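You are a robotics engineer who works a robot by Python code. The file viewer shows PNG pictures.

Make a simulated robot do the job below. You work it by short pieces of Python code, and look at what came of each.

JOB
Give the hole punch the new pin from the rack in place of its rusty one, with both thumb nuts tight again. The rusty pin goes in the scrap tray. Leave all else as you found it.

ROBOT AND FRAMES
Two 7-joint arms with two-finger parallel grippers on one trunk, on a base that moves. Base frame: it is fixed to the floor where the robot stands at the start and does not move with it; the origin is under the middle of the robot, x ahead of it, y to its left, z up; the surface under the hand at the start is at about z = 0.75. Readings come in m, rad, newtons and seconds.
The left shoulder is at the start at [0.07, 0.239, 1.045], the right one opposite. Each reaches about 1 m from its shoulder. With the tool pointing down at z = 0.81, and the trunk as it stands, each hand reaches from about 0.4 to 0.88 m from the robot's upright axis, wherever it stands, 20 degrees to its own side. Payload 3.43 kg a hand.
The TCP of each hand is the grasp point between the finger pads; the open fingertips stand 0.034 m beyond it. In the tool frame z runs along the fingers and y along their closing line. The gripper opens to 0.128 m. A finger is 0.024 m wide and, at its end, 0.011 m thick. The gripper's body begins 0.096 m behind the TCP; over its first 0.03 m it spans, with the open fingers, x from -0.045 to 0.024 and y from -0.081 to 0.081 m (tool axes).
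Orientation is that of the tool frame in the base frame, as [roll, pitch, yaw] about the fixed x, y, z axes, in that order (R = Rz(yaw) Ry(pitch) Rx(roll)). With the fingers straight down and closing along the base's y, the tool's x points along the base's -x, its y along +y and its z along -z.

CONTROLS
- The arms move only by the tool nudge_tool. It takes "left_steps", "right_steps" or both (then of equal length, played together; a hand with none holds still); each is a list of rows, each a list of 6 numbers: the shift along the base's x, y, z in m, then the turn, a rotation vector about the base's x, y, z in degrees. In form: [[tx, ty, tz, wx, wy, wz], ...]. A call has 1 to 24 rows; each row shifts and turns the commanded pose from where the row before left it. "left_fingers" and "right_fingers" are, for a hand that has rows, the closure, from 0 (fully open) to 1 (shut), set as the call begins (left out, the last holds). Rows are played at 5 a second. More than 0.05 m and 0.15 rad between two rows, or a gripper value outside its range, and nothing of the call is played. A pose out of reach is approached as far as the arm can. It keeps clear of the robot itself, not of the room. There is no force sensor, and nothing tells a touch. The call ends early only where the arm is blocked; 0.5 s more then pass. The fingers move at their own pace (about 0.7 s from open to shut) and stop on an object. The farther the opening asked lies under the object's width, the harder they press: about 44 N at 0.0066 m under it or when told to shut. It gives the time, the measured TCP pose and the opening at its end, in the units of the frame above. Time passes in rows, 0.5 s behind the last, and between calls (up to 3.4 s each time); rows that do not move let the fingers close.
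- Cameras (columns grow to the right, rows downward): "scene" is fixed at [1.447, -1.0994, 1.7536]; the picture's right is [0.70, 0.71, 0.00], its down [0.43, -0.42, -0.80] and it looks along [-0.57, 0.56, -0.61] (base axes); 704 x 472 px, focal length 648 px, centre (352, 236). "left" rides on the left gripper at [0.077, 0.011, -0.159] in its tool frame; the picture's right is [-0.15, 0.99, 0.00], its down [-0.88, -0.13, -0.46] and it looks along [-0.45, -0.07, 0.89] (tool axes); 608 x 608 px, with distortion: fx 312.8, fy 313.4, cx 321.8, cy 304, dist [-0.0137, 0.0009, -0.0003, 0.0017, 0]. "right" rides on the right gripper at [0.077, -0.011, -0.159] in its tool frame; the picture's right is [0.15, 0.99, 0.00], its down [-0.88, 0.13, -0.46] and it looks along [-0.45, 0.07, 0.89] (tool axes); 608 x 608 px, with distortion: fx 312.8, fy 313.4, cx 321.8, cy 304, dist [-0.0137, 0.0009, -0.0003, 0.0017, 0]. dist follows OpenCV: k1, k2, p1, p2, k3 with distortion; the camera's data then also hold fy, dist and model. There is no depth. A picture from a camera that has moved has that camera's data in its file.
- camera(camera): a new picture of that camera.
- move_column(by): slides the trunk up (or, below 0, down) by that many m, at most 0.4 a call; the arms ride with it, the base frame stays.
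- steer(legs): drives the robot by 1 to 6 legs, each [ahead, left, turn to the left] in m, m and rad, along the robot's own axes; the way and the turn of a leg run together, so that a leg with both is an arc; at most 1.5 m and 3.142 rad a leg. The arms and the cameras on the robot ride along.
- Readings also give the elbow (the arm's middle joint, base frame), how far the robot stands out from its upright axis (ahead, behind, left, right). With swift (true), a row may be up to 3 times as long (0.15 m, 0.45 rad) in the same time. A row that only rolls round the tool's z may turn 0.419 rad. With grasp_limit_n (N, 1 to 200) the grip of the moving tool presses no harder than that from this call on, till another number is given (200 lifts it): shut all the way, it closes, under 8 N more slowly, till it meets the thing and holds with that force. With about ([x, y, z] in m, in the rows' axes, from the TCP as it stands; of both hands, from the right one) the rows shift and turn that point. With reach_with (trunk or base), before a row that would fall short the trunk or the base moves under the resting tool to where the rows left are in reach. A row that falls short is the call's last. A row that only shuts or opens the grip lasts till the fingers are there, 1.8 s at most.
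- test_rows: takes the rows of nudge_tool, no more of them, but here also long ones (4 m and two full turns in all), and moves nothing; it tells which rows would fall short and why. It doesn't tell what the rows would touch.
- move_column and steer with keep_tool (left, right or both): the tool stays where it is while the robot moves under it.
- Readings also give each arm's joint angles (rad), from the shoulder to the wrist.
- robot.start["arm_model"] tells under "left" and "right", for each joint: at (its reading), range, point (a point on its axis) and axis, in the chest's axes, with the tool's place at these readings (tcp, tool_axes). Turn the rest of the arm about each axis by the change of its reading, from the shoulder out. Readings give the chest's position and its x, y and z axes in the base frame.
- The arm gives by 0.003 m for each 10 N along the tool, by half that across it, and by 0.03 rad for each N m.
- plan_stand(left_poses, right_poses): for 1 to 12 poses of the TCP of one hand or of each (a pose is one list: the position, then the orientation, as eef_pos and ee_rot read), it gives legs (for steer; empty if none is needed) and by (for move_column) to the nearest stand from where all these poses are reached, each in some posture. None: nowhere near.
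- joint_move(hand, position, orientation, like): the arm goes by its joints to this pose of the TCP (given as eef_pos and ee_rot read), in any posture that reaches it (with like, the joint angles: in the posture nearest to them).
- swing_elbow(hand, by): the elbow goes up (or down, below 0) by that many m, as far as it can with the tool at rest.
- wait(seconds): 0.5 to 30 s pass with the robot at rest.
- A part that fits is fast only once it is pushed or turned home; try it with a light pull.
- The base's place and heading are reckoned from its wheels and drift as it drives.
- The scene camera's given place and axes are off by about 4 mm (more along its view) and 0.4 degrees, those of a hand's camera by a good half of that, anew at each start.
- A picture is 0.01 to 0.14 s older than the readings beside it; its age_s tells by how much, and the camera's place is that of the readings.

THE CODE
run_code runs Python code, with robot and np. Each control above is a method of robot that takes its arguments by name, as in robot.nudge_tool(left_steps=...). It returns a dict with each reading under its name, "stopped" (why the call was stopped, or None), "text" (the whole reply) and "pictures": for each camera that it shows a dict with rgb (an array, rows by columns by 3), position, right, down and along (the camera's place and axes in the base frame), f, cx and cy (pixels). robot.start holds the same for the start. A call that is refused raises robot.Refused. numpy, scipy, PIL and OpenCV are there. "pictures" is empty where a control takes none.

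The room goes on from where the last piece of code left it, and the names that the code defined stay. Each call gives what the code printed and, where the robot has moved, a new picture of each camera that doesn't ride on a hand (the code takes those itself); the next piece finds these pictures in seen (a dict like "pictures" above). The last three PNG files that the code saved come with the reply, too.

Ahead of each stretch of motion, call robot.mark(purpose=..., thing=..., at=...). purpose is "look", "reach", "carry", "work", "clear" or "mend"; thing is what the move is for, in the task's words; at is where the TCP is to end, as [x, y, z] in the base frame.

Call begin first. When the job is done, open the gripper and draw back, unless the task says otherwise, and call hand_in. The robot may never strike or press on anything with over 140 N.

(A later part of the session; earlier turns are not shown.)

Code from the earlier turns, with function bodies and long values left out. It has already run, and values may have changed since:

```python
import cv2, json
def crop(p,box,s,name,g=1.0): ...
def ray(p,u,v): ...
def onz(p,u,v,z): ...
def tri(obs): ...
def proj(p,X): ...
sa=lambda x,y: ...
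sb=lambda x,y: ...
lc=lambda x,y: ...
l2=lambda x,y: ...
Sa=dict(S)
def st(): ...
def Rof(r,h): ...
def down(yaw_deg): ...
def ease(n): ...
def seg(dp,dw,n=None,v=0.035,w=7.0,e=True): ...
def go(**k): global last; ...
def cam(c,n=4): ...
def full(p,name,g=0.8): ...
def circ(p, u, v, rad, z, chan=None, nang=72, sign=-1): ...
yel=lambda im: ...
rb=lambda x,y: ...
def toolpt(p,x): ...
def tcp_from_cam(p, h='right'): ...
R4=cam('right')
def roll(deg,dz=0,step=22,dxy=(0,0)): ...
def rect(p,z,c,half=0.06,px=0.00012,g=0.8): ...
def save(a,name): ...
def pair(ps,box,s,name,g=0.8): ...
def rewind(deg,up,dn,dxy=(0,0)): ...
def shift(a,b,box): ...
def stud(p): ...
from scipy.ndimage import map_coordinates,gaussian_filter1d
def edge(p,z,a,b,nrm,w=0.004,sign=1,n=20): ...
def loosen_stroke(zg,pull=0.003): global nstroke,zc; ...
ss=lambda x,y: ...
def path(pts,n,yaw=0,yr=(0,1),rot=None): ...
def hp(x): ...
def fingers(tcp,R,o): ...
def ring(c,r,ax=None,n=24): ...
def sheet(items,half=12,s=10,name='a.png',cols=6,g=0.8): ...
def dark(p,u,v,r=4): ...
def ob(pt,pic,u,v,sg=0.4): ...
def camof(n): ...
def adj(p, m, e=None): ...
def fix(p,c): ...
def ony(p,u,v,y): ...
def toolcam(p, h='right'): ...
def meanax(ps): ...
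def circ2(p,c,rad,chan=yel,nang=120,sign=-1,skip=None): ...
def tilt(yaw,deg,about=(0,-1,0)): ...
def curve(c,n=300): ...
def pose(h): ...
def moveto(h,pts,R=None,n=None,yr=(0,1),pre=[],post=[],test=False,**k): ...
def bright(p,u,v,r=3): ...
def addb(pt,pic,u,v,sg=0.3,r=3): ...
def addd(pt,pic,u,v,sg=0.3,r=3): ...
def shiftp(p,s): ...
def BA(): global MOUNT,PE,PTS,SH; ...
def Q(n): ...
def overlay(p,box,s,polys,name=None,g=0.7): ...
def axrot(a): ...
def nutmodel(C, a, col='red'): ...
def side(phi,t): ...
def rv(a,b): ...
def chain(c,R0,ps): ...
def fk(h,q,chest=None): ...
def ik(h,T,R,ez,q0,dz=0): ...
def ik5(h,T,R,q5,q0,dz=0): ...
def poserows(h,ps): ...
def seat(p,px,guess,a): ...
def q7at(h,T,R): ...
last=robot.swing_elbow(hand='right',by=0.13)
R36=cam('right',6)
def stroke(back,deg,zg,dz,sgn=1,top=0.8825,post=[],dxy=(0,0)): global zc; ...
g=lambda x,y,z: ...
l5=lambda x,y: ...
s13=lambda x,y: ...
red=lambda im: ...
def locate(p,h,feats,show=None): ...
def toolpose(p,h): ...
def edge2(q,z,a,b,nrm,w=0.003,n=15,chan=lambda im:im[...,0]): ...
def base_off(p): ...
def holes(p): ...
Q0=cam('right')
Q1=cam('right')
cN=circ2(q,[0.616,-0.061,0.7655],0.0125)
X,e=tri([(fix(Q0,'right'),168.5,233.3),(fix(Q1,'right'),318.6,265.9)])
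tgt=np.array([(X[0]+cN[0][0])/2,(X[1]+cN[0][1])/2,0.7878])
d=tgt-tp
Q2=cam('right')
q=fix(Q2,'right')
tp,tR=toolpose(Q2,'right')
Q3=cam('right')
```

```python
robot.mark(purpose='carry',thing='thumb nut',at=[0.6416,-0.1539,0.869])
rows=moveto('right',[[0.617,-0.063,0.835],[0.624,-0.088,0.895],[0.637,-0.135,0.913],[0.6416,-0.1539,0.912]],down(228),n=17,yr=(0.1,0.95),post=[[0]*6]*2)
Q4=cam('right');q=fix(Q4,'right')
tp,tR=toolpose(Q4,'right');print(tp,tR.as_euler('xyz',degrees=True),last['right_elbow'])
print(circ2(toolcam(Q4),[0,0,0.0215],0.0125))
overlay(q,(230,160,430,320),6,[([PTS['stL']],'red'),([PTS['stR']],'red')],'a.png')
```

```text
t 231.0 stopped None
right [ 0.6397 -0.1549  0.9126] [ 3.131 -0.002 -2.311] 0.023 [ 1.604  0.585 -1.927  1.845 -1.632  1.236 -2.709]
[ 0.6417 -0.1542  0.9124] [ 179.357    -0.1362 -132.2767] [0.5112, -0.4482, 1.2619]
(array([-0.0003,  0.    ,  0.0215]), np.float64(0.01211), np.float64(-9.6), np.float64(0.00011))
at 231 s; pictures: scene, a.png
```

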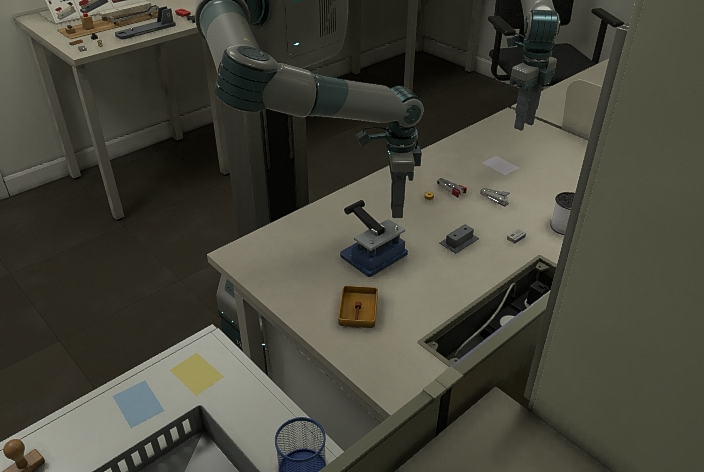

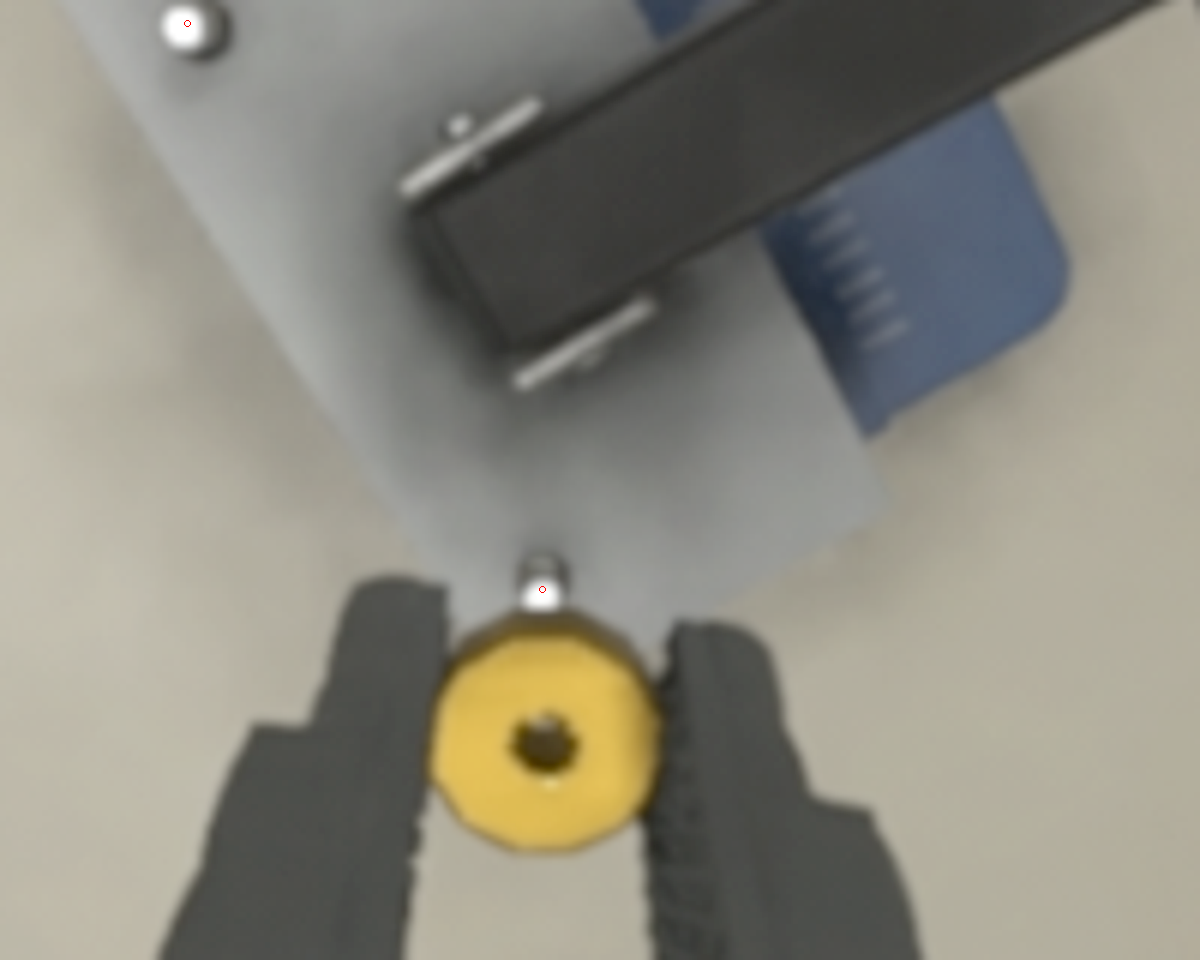

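```python
qa=fix(Q4,'right')
def P2(x,y,box=(230,160),s=6): return box[0]+x/s,box[1]+y/s
sL=onz(qa,*P2(542,596),0.8396);sR=onz(qa,*P2(186,26),0.8396);print(sL,sR,np.linalg.norm(sL-sR))
def blob(p,uv,r=5,th=0.6):
    u,v=int(round(uv[0])),int(round(uv[1]))
    c=p['rgb'][v-r:v+r+1,u-r:u+r+1].astype(float).min(2);lo=np.median(c);w=np.clip(c-(lo+th*(c.max()-lo)),0,None)
    yy,xx=np.mgrid[v-r:v+r+1,u-r:u+r+1]
    return np.array([(w*xx).sum()/w.sum()+0.5,(w*yy).sum()/w.sum()+0.5])
bR=blob(Q4,P2(186,26));bL=blob(Q4,P2(542,596),4);print(bR,bL)
sR=onz(qa,*bR,0.8396);print(sR,onz(qa,*bL,0.8396))
nb=tp+tR.apply([0,0,0.036]);print('nut bottom',nb)
rv=(down(229)*tR.inv()).as_rotvec(degrees=True)
d=np.array([sL[0],sL[1],0.8780])-tp;print(d,rv)
go(right_steps=seg(d,rv,n=5)+[[0]*6]*2)
Q5=cam('right');q=fix(Q5,'right')
tp,tR=toolpose(Q5,'right');print(tp,tR.as_euler('xyz',degrees=True),'nut bottom',tp+tR.apply([0,0,0.036]))
b=blob(Q5,proj(q,sR)[0]);print(b,proj(q,sR),onz(q,*b,0.8396)-sR)
overlay(q,(210,140,430,320),6,[([sL],'red'),([sR],'red')],'a.png')
```

```text
[ 0.6421 -0.1532  0.8396] [ 0.6382 -0.2327  0.8396] 0.07959753747735825
[260.4955 164.5253] [320.2699 259.36  ]
[ 0.6385 -0.2328  0.8396] [ 0.6422 -0.1532  0.8396]
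nut bottom [ 0.6413 -0.154   0.8764]
[ 0.0004  0.001  -0.0344] [-0.3254 -0.5711  1.2775]
t 232.5 stopped None
right [ 0.6425 -0.152   0.8801] [-3.136 -0.002 -2.287] 0.023 [ 1.553  0.564 -1.948  1.819 -1.695  1.203 -2.714]
[ 0.643  -0.1524  0.8797] [-179.5879   -0.0745 -130.9868] nut bottom [ 0.6432 -0.1526  0.8437]
[254.7066 160.173 ] [[255.1973 161.7216]] [-0.0003 -0.0008  0.    ]
at 233 s; pictures: scene, a.png
```

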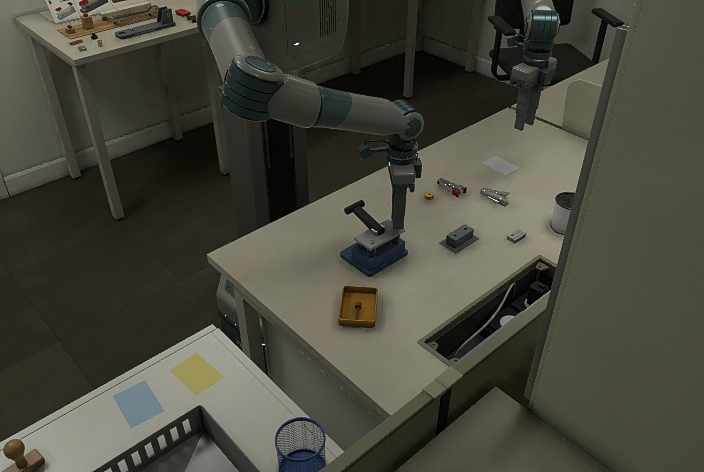

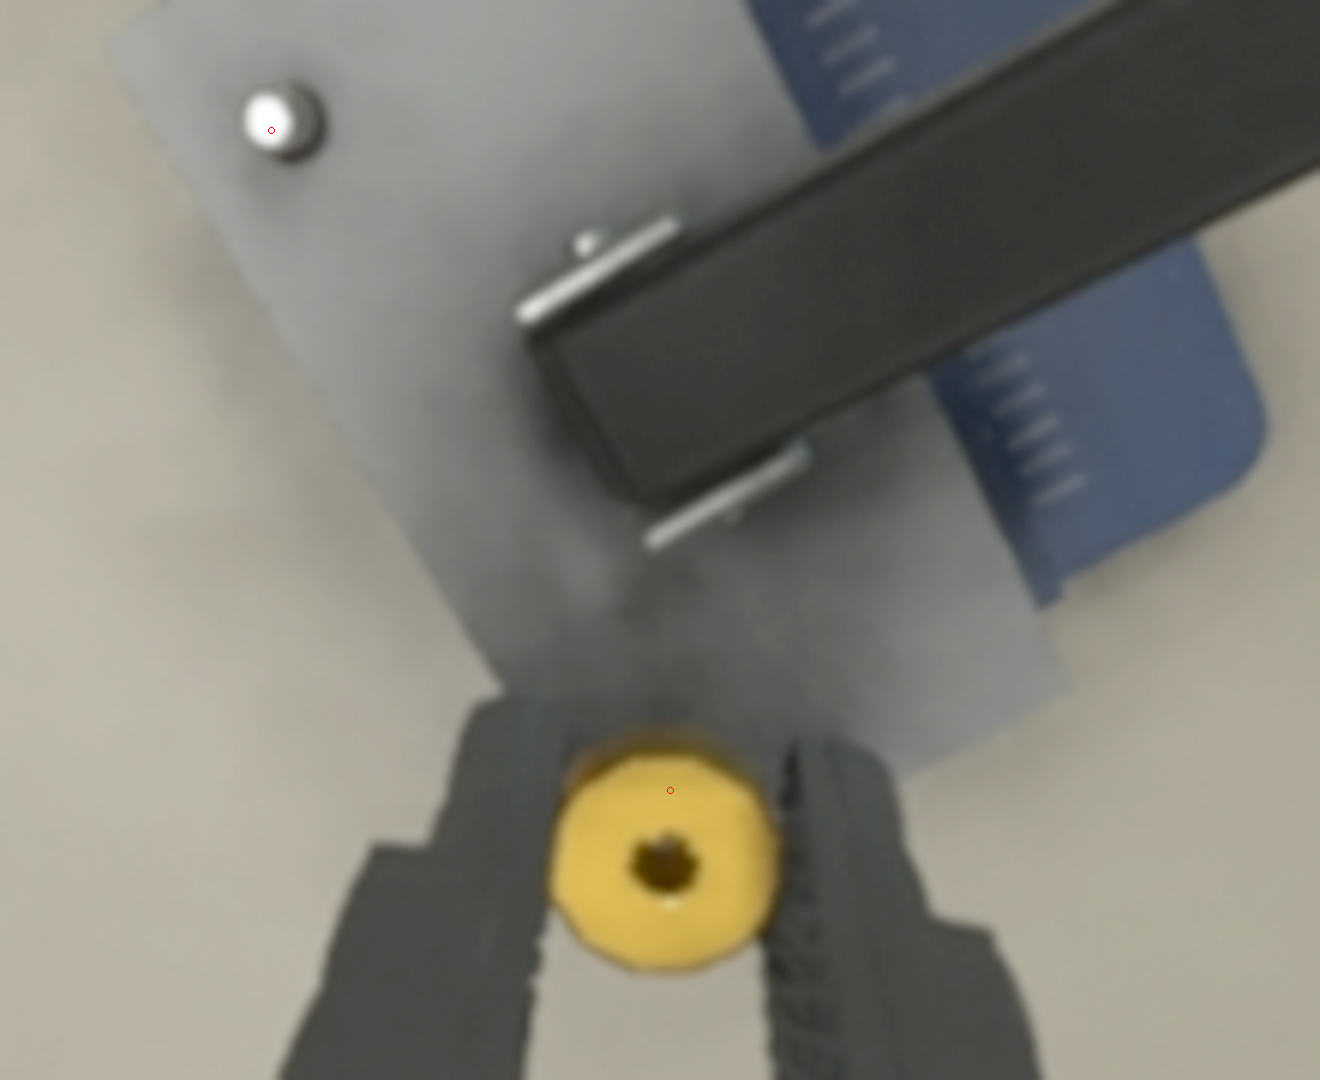

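```python
def ortho(q,c,z,half=0.015,res=0.0001):
    g=np.arange(-half,half+1e-9,res);X,Y=np.meshgrid(c[0]+g,c[1]+g)
    uv=proj(q,np.c_[X.ravel(),Y.ravel(),np.full(X.size,z)])-0.5
    im=q['rgb'].astype(np.float32).mean(2)
    return map_coordinates(im,[uv[:,1],uv[:,0]],order=1).reshape(X.shape).astype(np.float32)
def match(qa,qb,c,z,h=0.008,s=0.004):
    A=ortho(qa,c,z,h);B=ortho(qb,c,z,h+s)
    f=lambda I:cv2.GaussianBlur(I,(0,0),3)-cv2.GaussianBlur(I,(0,0),20)
    r=cv2.matchTemplate(f(B),f(A),cv2.TM_CCOEFF_NORMED);j,i=np.unravel_index(r.argmax(),r.shape)
    return np.array([i,j])*0.0001-s,round(float(r.max()),2)
ck=[onz(qa,*P2(*x),0.843) for x in [(404,188),(540,104),(518,382),(652,305)]];print(np.array(ck))
def reg(q,qa=qa):
    out=[]
    for c,z in [(sR,0.8396)]+[(c,0.843) for c in ck]:
        m=match(qa,q,c,z,h=0.005);out.append(m[0]);print('   ',c,m)
    return np.array(out)
o=reg(q)
print(tp+tR.apply([0,0,0.036])-sL)
```

```text
[[ 0.6272 -0.2047  0.843 ]
 [ 0.6089 -0.2034  0.843 ]
 [ 0.6288 -0.1786  0.843 ]
 [ 0.6102 -0.1772  0.843 ]]
    [ 0.6385 -0.2328  0.8396] (array([-0.0003, -0.0008]), 0.98)
    [ 0.6272 -0.2047  0.843 ] (array([-0.0002, -0.0009]), 0.97)
    [ 0.6089 -0.2034  0.843 ] (array([-0.0001, -0.0009]), 0.99)
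    [ 0.6288 -0.1786  0.843 ] (array([-0.0005, -0.0008]), 0.96)
    [ 0.6102 -0.1772  0.843 ] (array([-0.0005, -0.0008]), 0.95)
[0.0011 0.0006 0.0041]
at 233 s; pictures: none, as the robot has not moved
```

```python
def chk(p,st,qa=qa,zb=0.036,xy=(0,0)):
    q=fix(p,'right');tp,tR=toolpose(p,'right')
    o=np.array([match(qa,q,c,0.843,h=0.005)[0] for c in ck])
    off=np.median(o,0)
    nb=tp+tR.apply([xy[0],xy[1],zb])
    print('tcp',tp,tR.as_euler('xyz',degrees=True),'reg',o.tolist(),'nut-stud',nb-st-np.r_[off,0])
    return nb-st-np.r_[off,0]
go(right_steps=seg([-0.0015,-0.0013,-0.002],[0,0,0],n=2)+[[0]*6])
Q6=cam('right');e=chk(Q6,sL)
```

```text
t 233.2 stopped None
right [ 0.6417 -0.1541  0.8773] [-3.136 -0.002 -2.287] 0.023 [ 1.55   0.567 -1.95   1.82  -1.7    1.201 -2.714]
tcp [ 0.6418 -0.1534  0.8782] [-179.6826   -0.0478 -130.9827] reg [[-0.0002999999999999999, -0.0002999999999999999], [-0.0002000000000000001, -0.00039999999999999975], [-0.00039999999999999975, -0.0002999999999999999], [-0.0005, -0.0002000000000000001]] nut-stud [ 0.0001 -0.0001  0.0026]
at 233 s; pictures: scene
```

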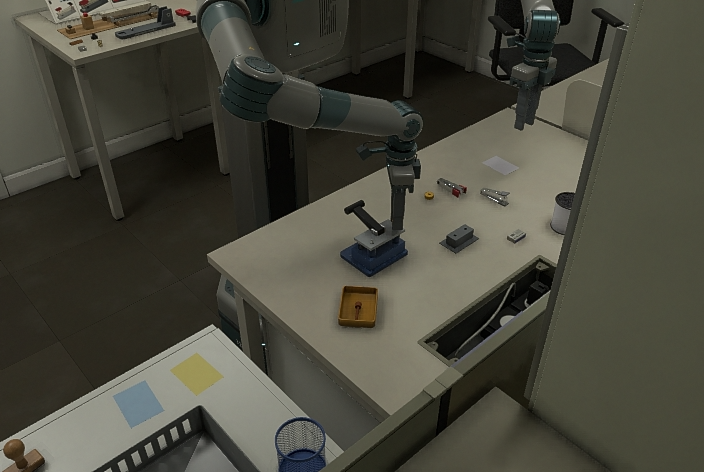

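```python
go(right_steps=[[0,0,-0.002,0,0,0]]*4+[[0]*6])
Q7=cam('right');e=chk(Q7,sL)
print(circ2(toolcam(Q7),[0,0,0.0215],0.0125))
pair([Q6,Q7],(270,230,380,330),6,'a.png',0.8)
```

```text
t 234.3 stopped None
right [ 0.6409 -0.155   0.8698] [-3.136  0.    -2.287] 0.023 [ 1.538  0.565 -1.953  1.813 -1.71   1.192 -2.716]
tcp [ 0.6412 -0.155   0.8698] [-179.7163   -0.0717 -131.0283] reg [[-0.0005999999999999998, -0.0013], [-0.0005, -0.0013], [-0.0007000000000000001, -0.0013], [-0.0007000000000000001, -0.0013]] nut-stud [-0.0002 -0.0006 -0.0058]
(array([-0.0003,  0.0001,  0.0215]), np.float64(0.01216), np.float64(-9.8), np.float64(0.00011))
at 234 s; pictures: scene, a.png
```

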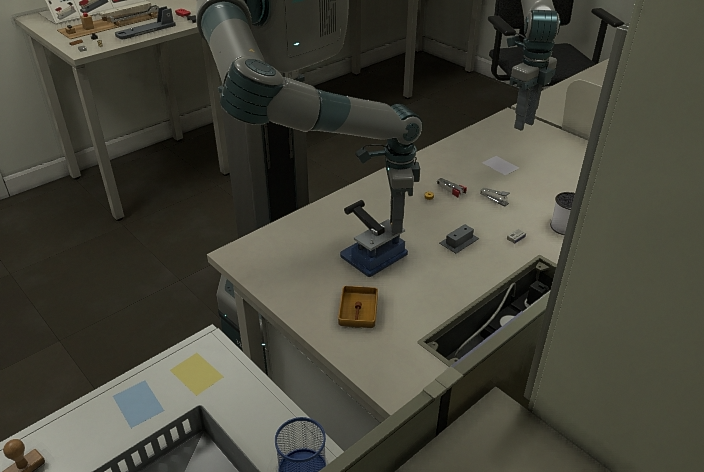

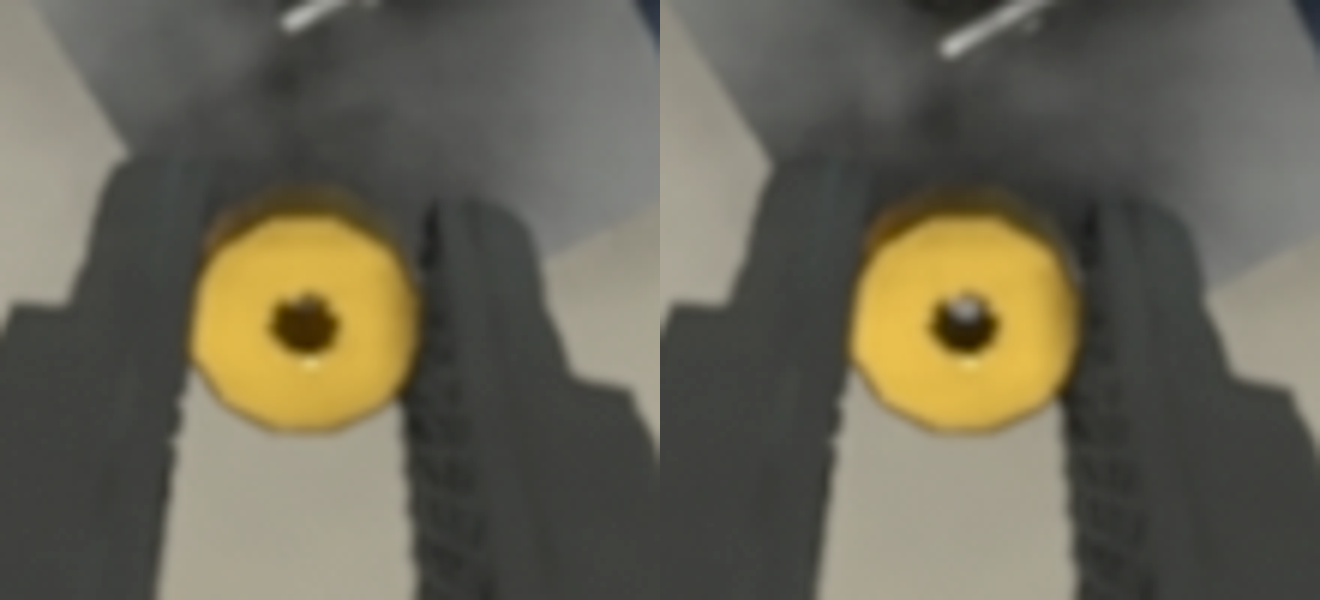

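```python
robot.mark(purpose='work',thing='thumb nut',at=[0.6416,-0.1539,0.8645])
go(right_steps=[[0.0001,0.0002,-0.0015,0,0,0]]*2)
Q8=cam('right');print(toolpose(Q8,'right')[0],stud(Q8))
go(right_steps=roll(-315,dz=-0.0009,step=21))
Q9=cam('right');print(toolpose(Q9,'right')[0],stud(Q9),last['right_elbow'])
print(circ2(toolcam(Q9),[0,0,0.0215],0.0125))
pair([Q8,Q9],(270,230,380,330),6,'a.png',0.8)
```

```text
t 234.9 stopped None
right [ 0.6409 -0.155   0.8698] [-3.136  0.    -2.287] 0.023 [ 1.536  0.565 -1.951  1.81  -1.709  1.192 -2.717]
[ 0.6411 -0.1549  0.8698] (array([ 0.0142, -2.8007]), array([320.278 , 283.7879]), np.float64(102.0))
t 238.5 stopped None
right [ 0.6412 -0.1537  0.8693] [-3.137 -0.002 -1.491] 0.023 [ 1.262  0.607 -1.573  1.805 -1.868  1.456  2.707]
[ 0.6412 -0.1542  0.8702] (array([ 0.0951, -2.4478]), array([320.4563, 283.5549]), np.float64(62.0)) [0.4898, -0.4569, 1.1553]
(array([-0.0001,  0.0002,  0.0215]), np.float64(0.01224), np.float64(-12.3), np.float64(8e-05))
at 239 s; pictures: scene, a.png
```

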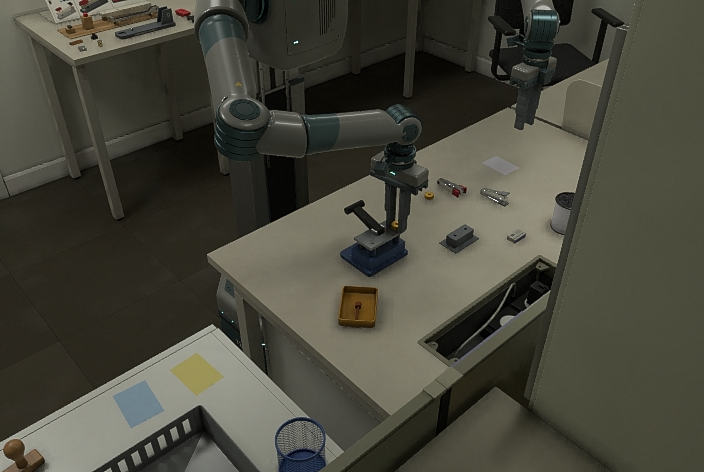

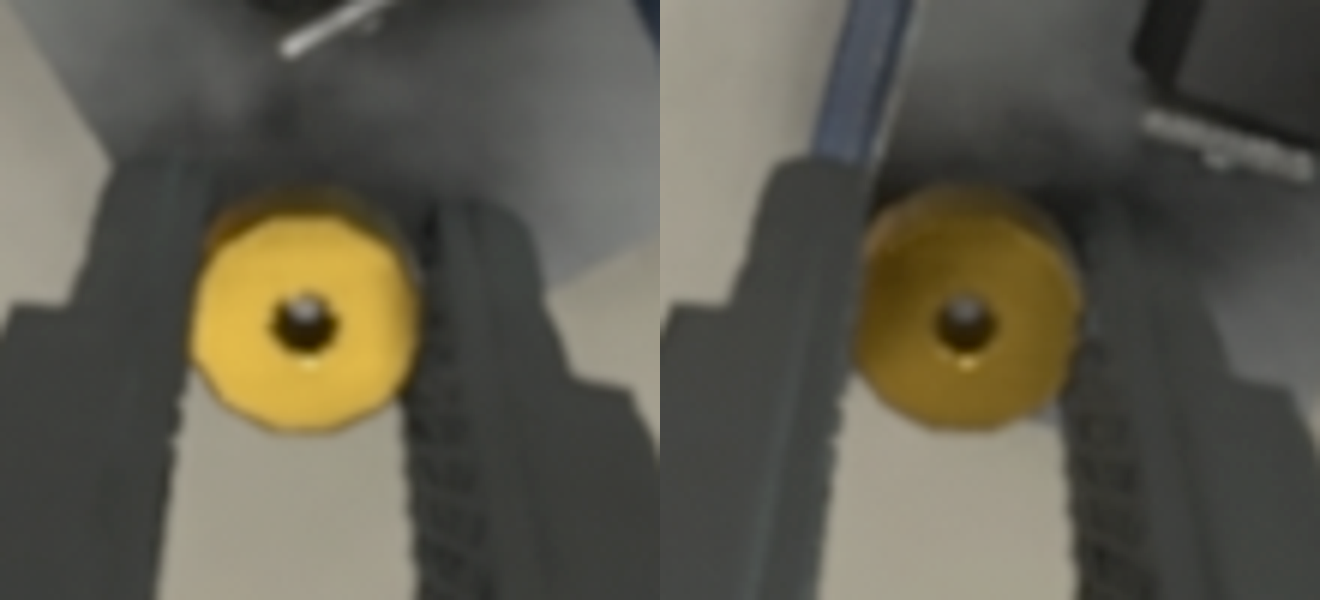

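```python
zc=0.8659
pa,pb=stroke(315,315,0.8680,-0.0015,sgn=-1)
for p in (pa,pb): print(toolpose(p,'right')[0],stud(p))
print(last['right_elbow'])
pair([pa,pb],(270,230,380,330),6,'a.png',0.8)
```

```text
t 242.8 stopped None
right [ 0.6421 -0.1554  0.8647] [-3.139  0.002 -2.286] 0.0308 [ 1.497  0.572 -1.923  1.801 -1.735  1.204 -2.726]
t 243.4 stopped None
right [ 0.6419 -0.1543  0.8649] [-3.14   0.002 -2.286] 0.023 [ 1.497  0.571 -1.922  1.799 -1.731  1.203 -2.73 ]
t 246.8 stopped None
right [ 0.6425 -0.1546  0.8648] [-3.14   0.002 -1.494] 0.023 [ 1.216  0.606 -1.513  1.799 -1.892  1.491  2.691]
    (array([-0.0015,  0.0003,  0.0215]), np.float64(0.01236), np.float64(9.1), np.float64(0.00011)) 0.8664
    (array([-0.0013,  0.0005,  0.0215]), np.float64(0.01252), np.float64(11.3), np.float64(0.00019)) 0.8647
[ 0.6419 -0.1539  0.8665] (array([ 0.2466, -2.758 ]), array([320.3469, 285.5344]), np.float64(172.0))
[ 0.6423 -0.155   0.8646] (array([-0.2559, -2.3365]), array([320.7805, 285.3559]), np.float64(67.0))
[0.4855, -0.4557, 1.1365]
at 247 s; pictures: scene, a.png
```

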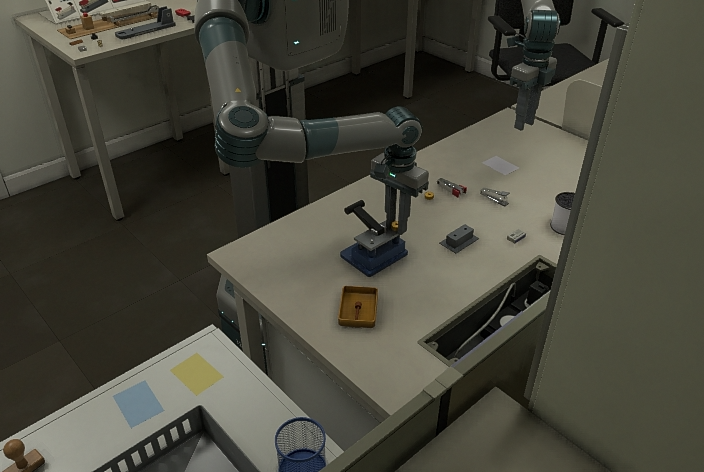

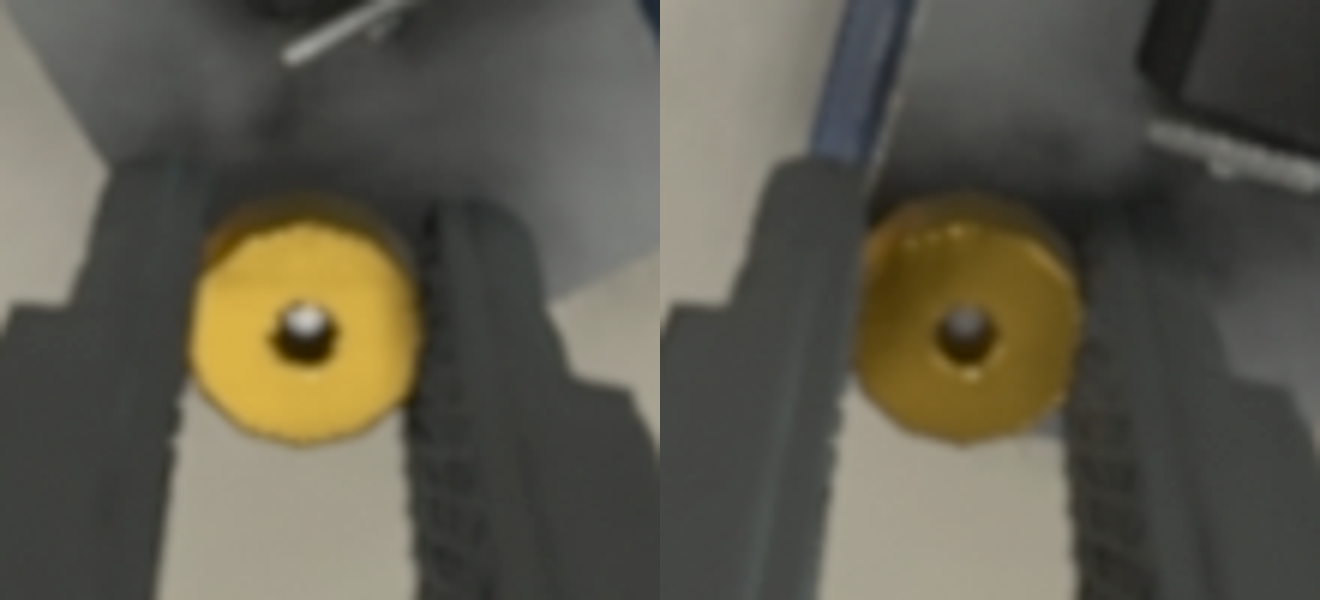

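```python
def nuttop(p):
    c=circ2(toolcam(p),[0,0,0.0215],0.0125)[0]
    zt=0.0215+c[0]/0.4266
    return round(toolpose(p,'right')[0][2]-zt,4)
print([nuttop(p) for p in (Q8,Q9,pa,pb)],nuttop(R4))
zc=0.8640
pa,pb=stroke(315,315,0.8665,-0.0010,sgn=-1)
for p in (pa,pb): print(toolpose(p,'right')[0],stud(p),nuttop(p))
print(last['right_elbow'])
pair([pa,pb],(270,230,380,330),6,'a.png',0.8)
```

```text
[np.float64(0.8489), np.float64(0.8489), np.float64(0.8485), np.float64(0.8461)] 0.8421
t 251.2 stopped None
right [ 0.6393 -0.1551  0.8678] [-3.138  0.    -2.284] 0.0309 [ 1.473  0.579 -1.883  1.805 -1.751  1.236 -2.728]
t 251.7 stopped None
right [ 0.6391 -0.1554  0.8677] [-3.138  0.    -2.284] 0.0231 [ 1.473  0.579 -1.883  1.805 -1.751  1.236 -2.728]
t 255.1 stopped None
right [ 0.6411 -0.1563  0.8671] [-3.14  -0.001 -1.499] 0.0231 [ 1.185  0.604 -1.463  1.803 -1.911  1.531  2.688]
    (array([-0.0015,  0.0002,  0.0215]), np.float64(0.01224), np.float64(-10.2), np.float64(0.00013)) 0.8666
    (array([-0.0013,  0.0003,  0.0215]), np.float64(0.01236), np.float64(-10.0), np.float64(0.00012)) 0.8655
[ 0.6412 -0.1552  0.8666] (array([-0.0404, -2.6347]), array([320.1256, 285.612 ]), np.float64(194.0)) 0.8487
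[ 0.642  -0.1564  0.8653] (array([-0.3905, -2.1009]), array([320.5164, 285.3475]), np.float64(81.0)) 0.8468
[0.484, -0.4552, 1.1293]
at 255 s; pictures: scene, a.png
```

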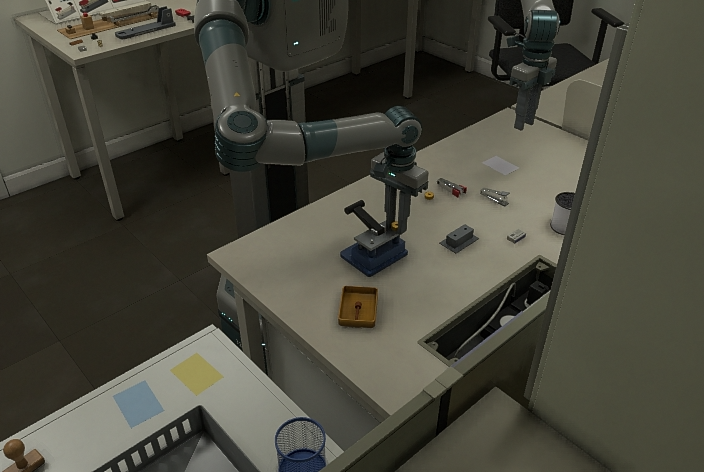

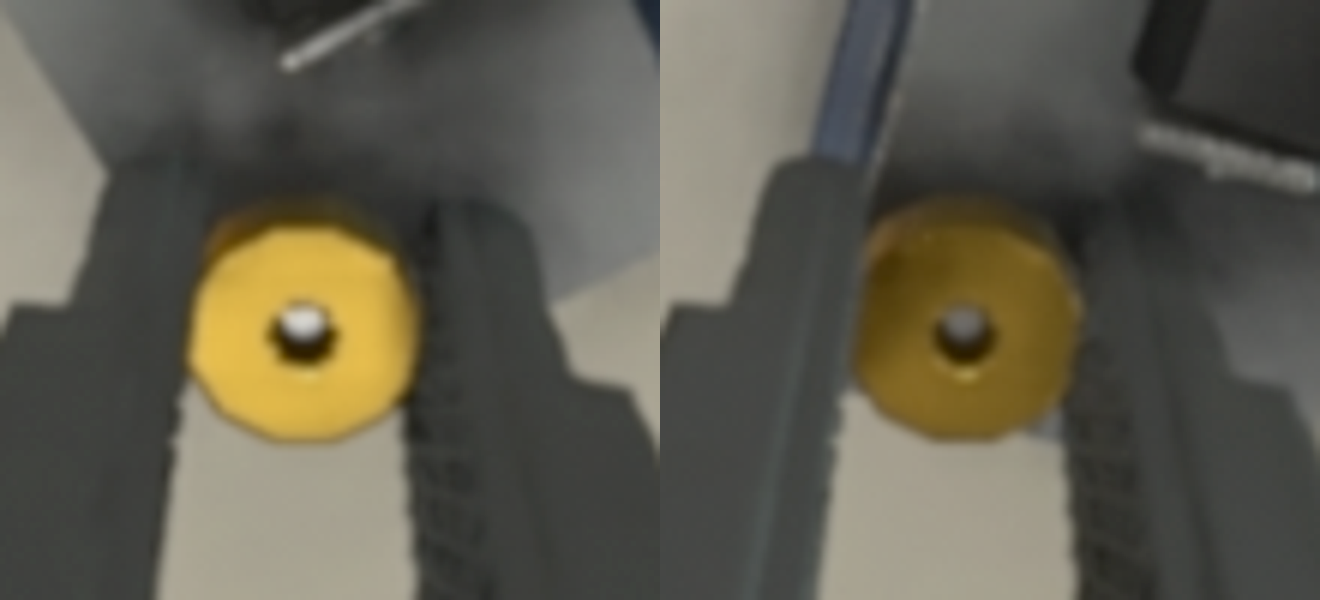

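```python
hist=[Q8,Q9,pa,pb]
zc=0.8660
pa,pb=stroke(315,315,0.8650,-0.0009,sgn=-1,dxy=(0.0005,0.0008))
for p in (pa,pb): print(toolpose(p,'right')[0],stud(p),nuttop(p))
print(last['right_elbow'])
hist+=[pa,pb]
pair([pa,pb,R36],(285,245,360,320),6,'a.png',0.8)
```

```text
t 259.4 stopped None
right [ 0.6397 -0.1537  0.8648] [-3.137 -0.001 -2.285] 0.0313 [ 1.461  0.579 -1.866  1.803 -1.758  1.248 -2.728]
t 260.1 stopped None
right [ 0.6402 -0.1542  0.8648] [-3.137 -0.001 -2.286] 0.023 [ 1.461  0.579 -1.866  1.803 -1.759  1.248 -2.728]
t 263.5 stopped None
right [ 0.6405 -0.1537  0.864 ] [-3.137 -0.002 -1.494] 0.023 [ 1.141  0.599 -1.405  1.803 -1.941  1.567  2.669]
    (array([-0.0013,  0.0002,  0.0215]), np.float64(0.01235), np.float64(7.9), np.float64(0.00011)) 0.8639
    (array([-0.0011,  0.0004,  0.0215]), np.float64(0.01247), np.float64(10.5), np.float64(0.0001)) 0.8638
[ 0.6421 -0.1539  0.8639] (array([-0.0053, -2.4629]), array([320.2558, 285.2207]), np.float64(212.0)) 0.8454
[ 0.6427 -0.1532  0.8635] (array([-0.4289, -1.9497]), array([320.6937, 285.0205]), np.float64(78.0)) 0.8445
[0.4801, -0.4556, 1.1121]
at 264 s; pictures: scene, a.png
```

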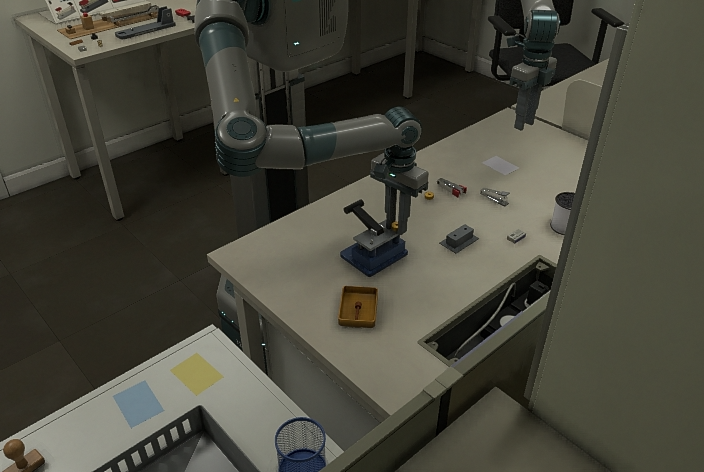

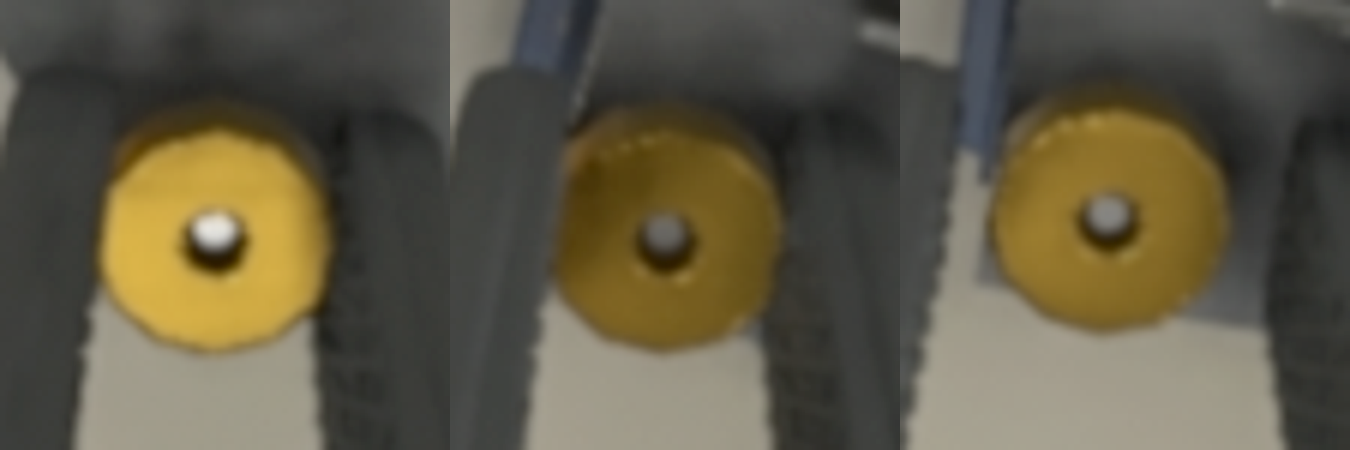

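```python
def patchshift(A,B,box,s=4):
    x0,y0,x1,y1=box
    a=cv2.resize(A['rgb'][y0:y1,x0:x1].astype(np.float32),None,fx=8,fy=8,interpolation=cv2.INTER_CUBIC)
    b=cv2.resize(B['rgb'][y0-s:y1+s,x0-s:x1+s].astype(np.float32),None,fx=8,fy=8,interpolation=cv2.INTER_CUBIC)
    r=cv2.matchTemplate(b,a,cv2.TM_CCOEFF_NORMED);j,i=np.unravel_index(r.argmax(),r.shape)
    return np.array([i/8-s,j/8-s]),round(float(r.max()),2)
BOX=(336,248,380,282)
S0=cam('scene');print('vs start',patchshift(Sa,S0,BOX))
def state():
    p=cam('right');c=circ2(toolcam(p),[0,0,0.0215],0.0125)
    return p,np.degrees(last['right_ee_rot'][2]),last['right_opening'],c[2]
def wrap(a,m=360): return (a+m/2)%m-m/2
def creep(steps,dzpt=-0.001):
    p,y0,o0,f0=state();tot=0;print('start',round(y0,2),o0,f0)
    for s in steps:
        r=robot.nudge_tool(right_steps=roll(-s,dz=dzpt*s/360,step=15));globals()['last']=r;tot+=s
        p,y,o,f=state();sh=patchshift(S0,cam('scene',2),BOX)
        lag=wrap(y-(y0-tot))
        print(tot,'lag',round(lag,2),'open',o,'phase',round(wrap(f-f0,30),1),'punch',sh,r['stopped'],'q7',r['right_joint angles'][6],'z',r['right_eef_pos'][2])
        if r['stopped'] or lag>1.3 or o-o0>0.0005 or np.abs(sh[0]).max()>0.5: break
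    return p
zc=0.8640
go(right_steps=rewind(315,0.8825-zc,0.8825-0.8648),right_fingers=0.755)
go(right_steps=[[0]*6],right_fingers=1.0)
p=creep([45]+[15]*18)
print(stud(p),nuttop(p),last['right_elbow'])
full(p,'a.png')
```

```text
vs start (array([-0.125, -0.25 ]), 0.98)
t 268.5 stopped None
right [ 0.6408 -0.154   0.8644] [-3.14   0.002 -2.283] 0.031 [ 1.447  0.586 -1.84   1.803 -1.763  1.267 -2.738]
t 269.0 stopped None
right [ 0.6406 -0.1534  0.8645] [-3.14   0.002 -2.283] 0.023 [ 1.447  0.586 -1.84   1.803 -1.763  1.267 -2.738]
start -130.81 0.023 -10.3
45 lag 0.02 open 0.023 phase 0.0 punch (array([0., 0.]), 0.99) None q7 -1.96 z 0.8635
60 lag -0.11 open 0.023 phase -2.5 punch (array([0., 0.]), 0.99) None q7 -1.7 z 0.8635
75 lag 0.22 open 0.023 phase -1.6 punch (array([0., 0.]), 0.99) None q7 -1.442 z 0.8634
90 lag -0.08 open 0.023 phase 0.6 punch (array([0., 0.]), 0.99) None q7 -1.183 z 0.8634
105 lag 0.02 open 0.023 phase -2.5 punch (array([0., 0.]), 0.99) None q7 -0.93 z 0.8634
120 lag 0.18 open 0.023 phase -9.2 punch (array([0., 0.]), 0.99) None q7 -0.675 z 0.8635
135 lag 0.34 open 0.023 phase 0.0 punch (array([0., 0.]), 0.99) None q7 -0.415 z 0.8635
150 lag 0.22 open 0.023 phase -0.8 punch (array([0., 0.]), 0.99) None q7 -0.157 z 0.8634
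165 lag 0.44 open 0.023 phase 1.2 punch (array([0., 0.]), 0.99) None q7 0.096 z 0.8634
180 lag 0.2 open 0.023 phase -0.4 punch (array([0., 0.]), 0.99) None q7 0.354 z 0.8634
195 lag 0.41 open 0.023 phase -0.2 punch (array([0., 0.]), 0.99) None q7 0.613 z 0.8634
210 lag 0.46 open 0.023 phase -1.1 punch (array([0., 0.]), 0.99) None q7 0.862 z 0.8633
225 lag 0.16 open 0.023 phase 0.4 punch (array([0., 0.]), 1.0) None q7 1.122 z 0.8634
240 lag 0.55 open 0.023 phase 1.2 punch (array([0., 0.]), 1.0) None q7 1.372 z 0.8634
255 lag 0.54 open 0.023 phase -0.7 punch (array([0., 0.]), 1.0) None q7 1.625 z 0.8636
270 lag 0.58 open 0.023 phase -2.2 punch (array([0., 0.]), 1.0) None q7 1.883 z 0.8636
285 lag 0.63 open 0.0231 phase -3.2 punch (array([0., 0.]), 1.0) None q7 2.138 z 0.8636
300 lag 1.08 open 0.0231 phase -3.4 punch (array([0., 0.]), 1.0) None q7 2.384 z 0.8636
315 lag 0.78 open 0.0231 phase -3.5 punch (array([0., 0.]), 1.0) None q7 2.639 z 0.8637
(array([-0.3963, -1.5282]), array([320.6511, 284.2252]), np.float64(86.0)) 0.8444 [0.4739, -0.4508, 1.102]
at 285 s; pictures: scene, a.png
```

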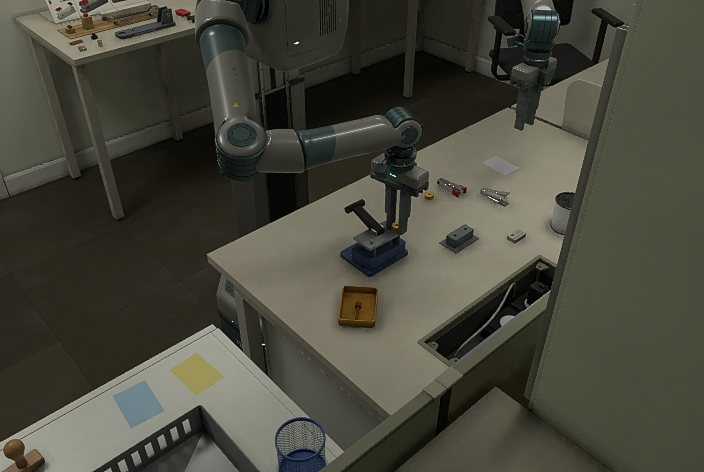

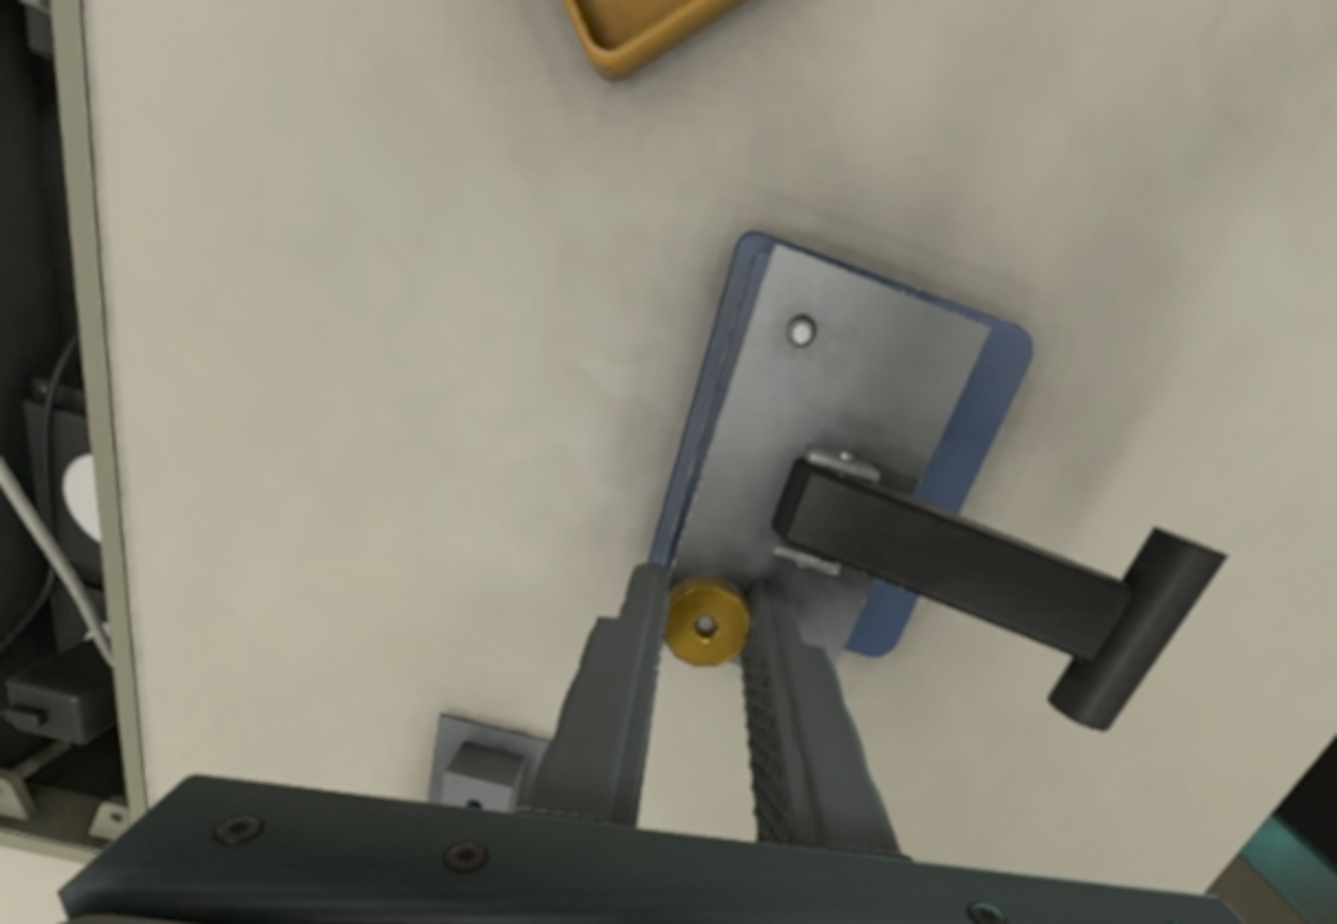

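```python
p5=p
p=creep([14])
print(stud(p),stud(R36),stud(R4))
pair([p5,p,R36],(285,245,360,320),6,'a.png',0.8)
```

```text
start -85.03 0.0231 -13.1
14 lag 0.13 open 0.0232 phase 2.5 punch (array([0., 0.]), 1.0) None q7 2.878 z 0.8637
(array([-0.2423, -1.5237]), array([320.4553, 284.2933]), np.float64(138.0)) (array([-0.5127, -1.4673]), array([319.6651, 281.5845]), np.float64(108.0)) (array([-0.4526, -1.8781]), array([321.0072, 280.1401]), np.float64(166.0))
at 286 s; pictures: scene, a.png
```

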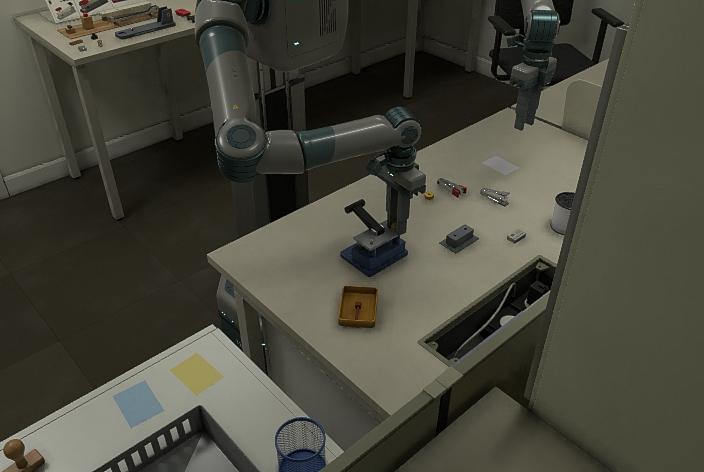

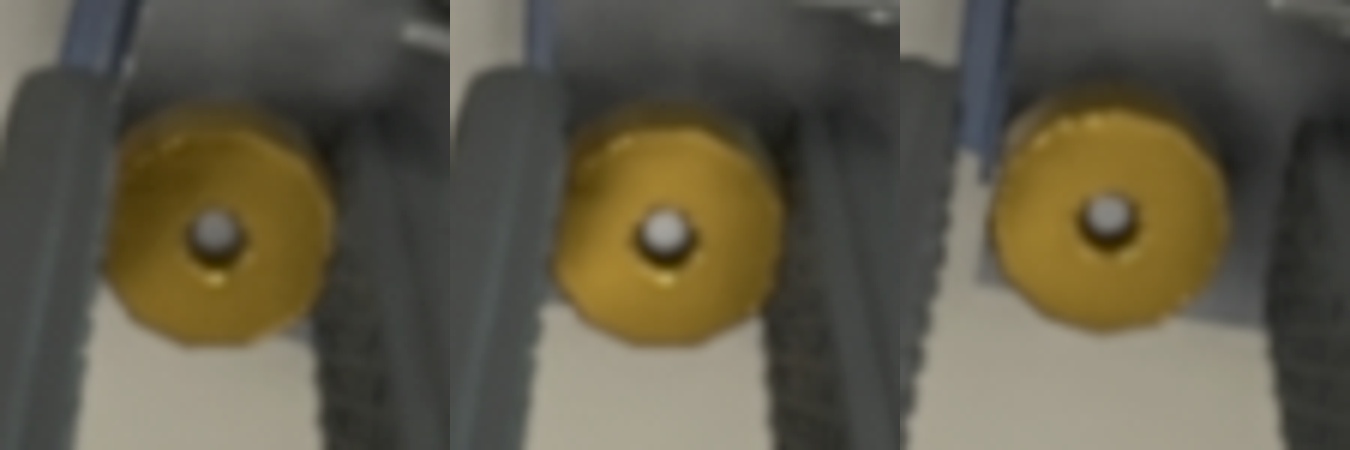

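```python
zc=0.8637
go(right_steps=rewind(180,0.8825-zc,0.8825-0.8645),right_fingers=0.755)
go(right_steps=[[0]*6],right_fingers=1.0)
p=creep([12]*14)
print(stud(p),nuttop(p),last['right_elbow'])
full(p,'a.png')
```

```text
t 288.8 stopped None
right [ 0.6423 -0.154   0.864 ] [-3.138  0.005  1.396] 0.0311 [ 1.29   0.599 -1.62   1.794 -1.847  1.428 -0.175]
t 289.3 stopped None
right [ 0.6428 -0.1538  0.864 ] [-3.139  0.006  1.399] 0.0233 [ 1.29   0.599 -1.621  1.794 -1.848  1.426 -0.178]
start 80.16 0.0233 -13.5
12 lag 0.77 open 0.0233 phase 0.4 punch (array([ 0.   , -0.125]), 0.99) None q7 0.016 z 0.8643
24 lag 1.25 open 0.0233 phase -0.9 punch (array([ 0.   , -0.125]), 0.99) None q7 0.208 z 0.8642
36 lag 0.93 open 0.0233 phase -0.1 punch (array([ 0.   , -0.125]), 0.99) None q7 0.414 z 0.8642
48 lag 1.02 open 0.0233 phase -0.6 punch (array([0., 0.]), 0.99) None q7 0.62 z 0.8642
60 lag 0.81 open 0.0245 phase -6.1 punch (array([ 0.   , -0.125]), 0.99) None q7 0.834 z 0.8653
(array([-0.2436, -1.5845]), array([320.915 , 282.2723]), np.float64(78.0)) 0.8419 [0.4873, -0.4531, 1.1404]
at 293 s; pictures: scene, a.png
```

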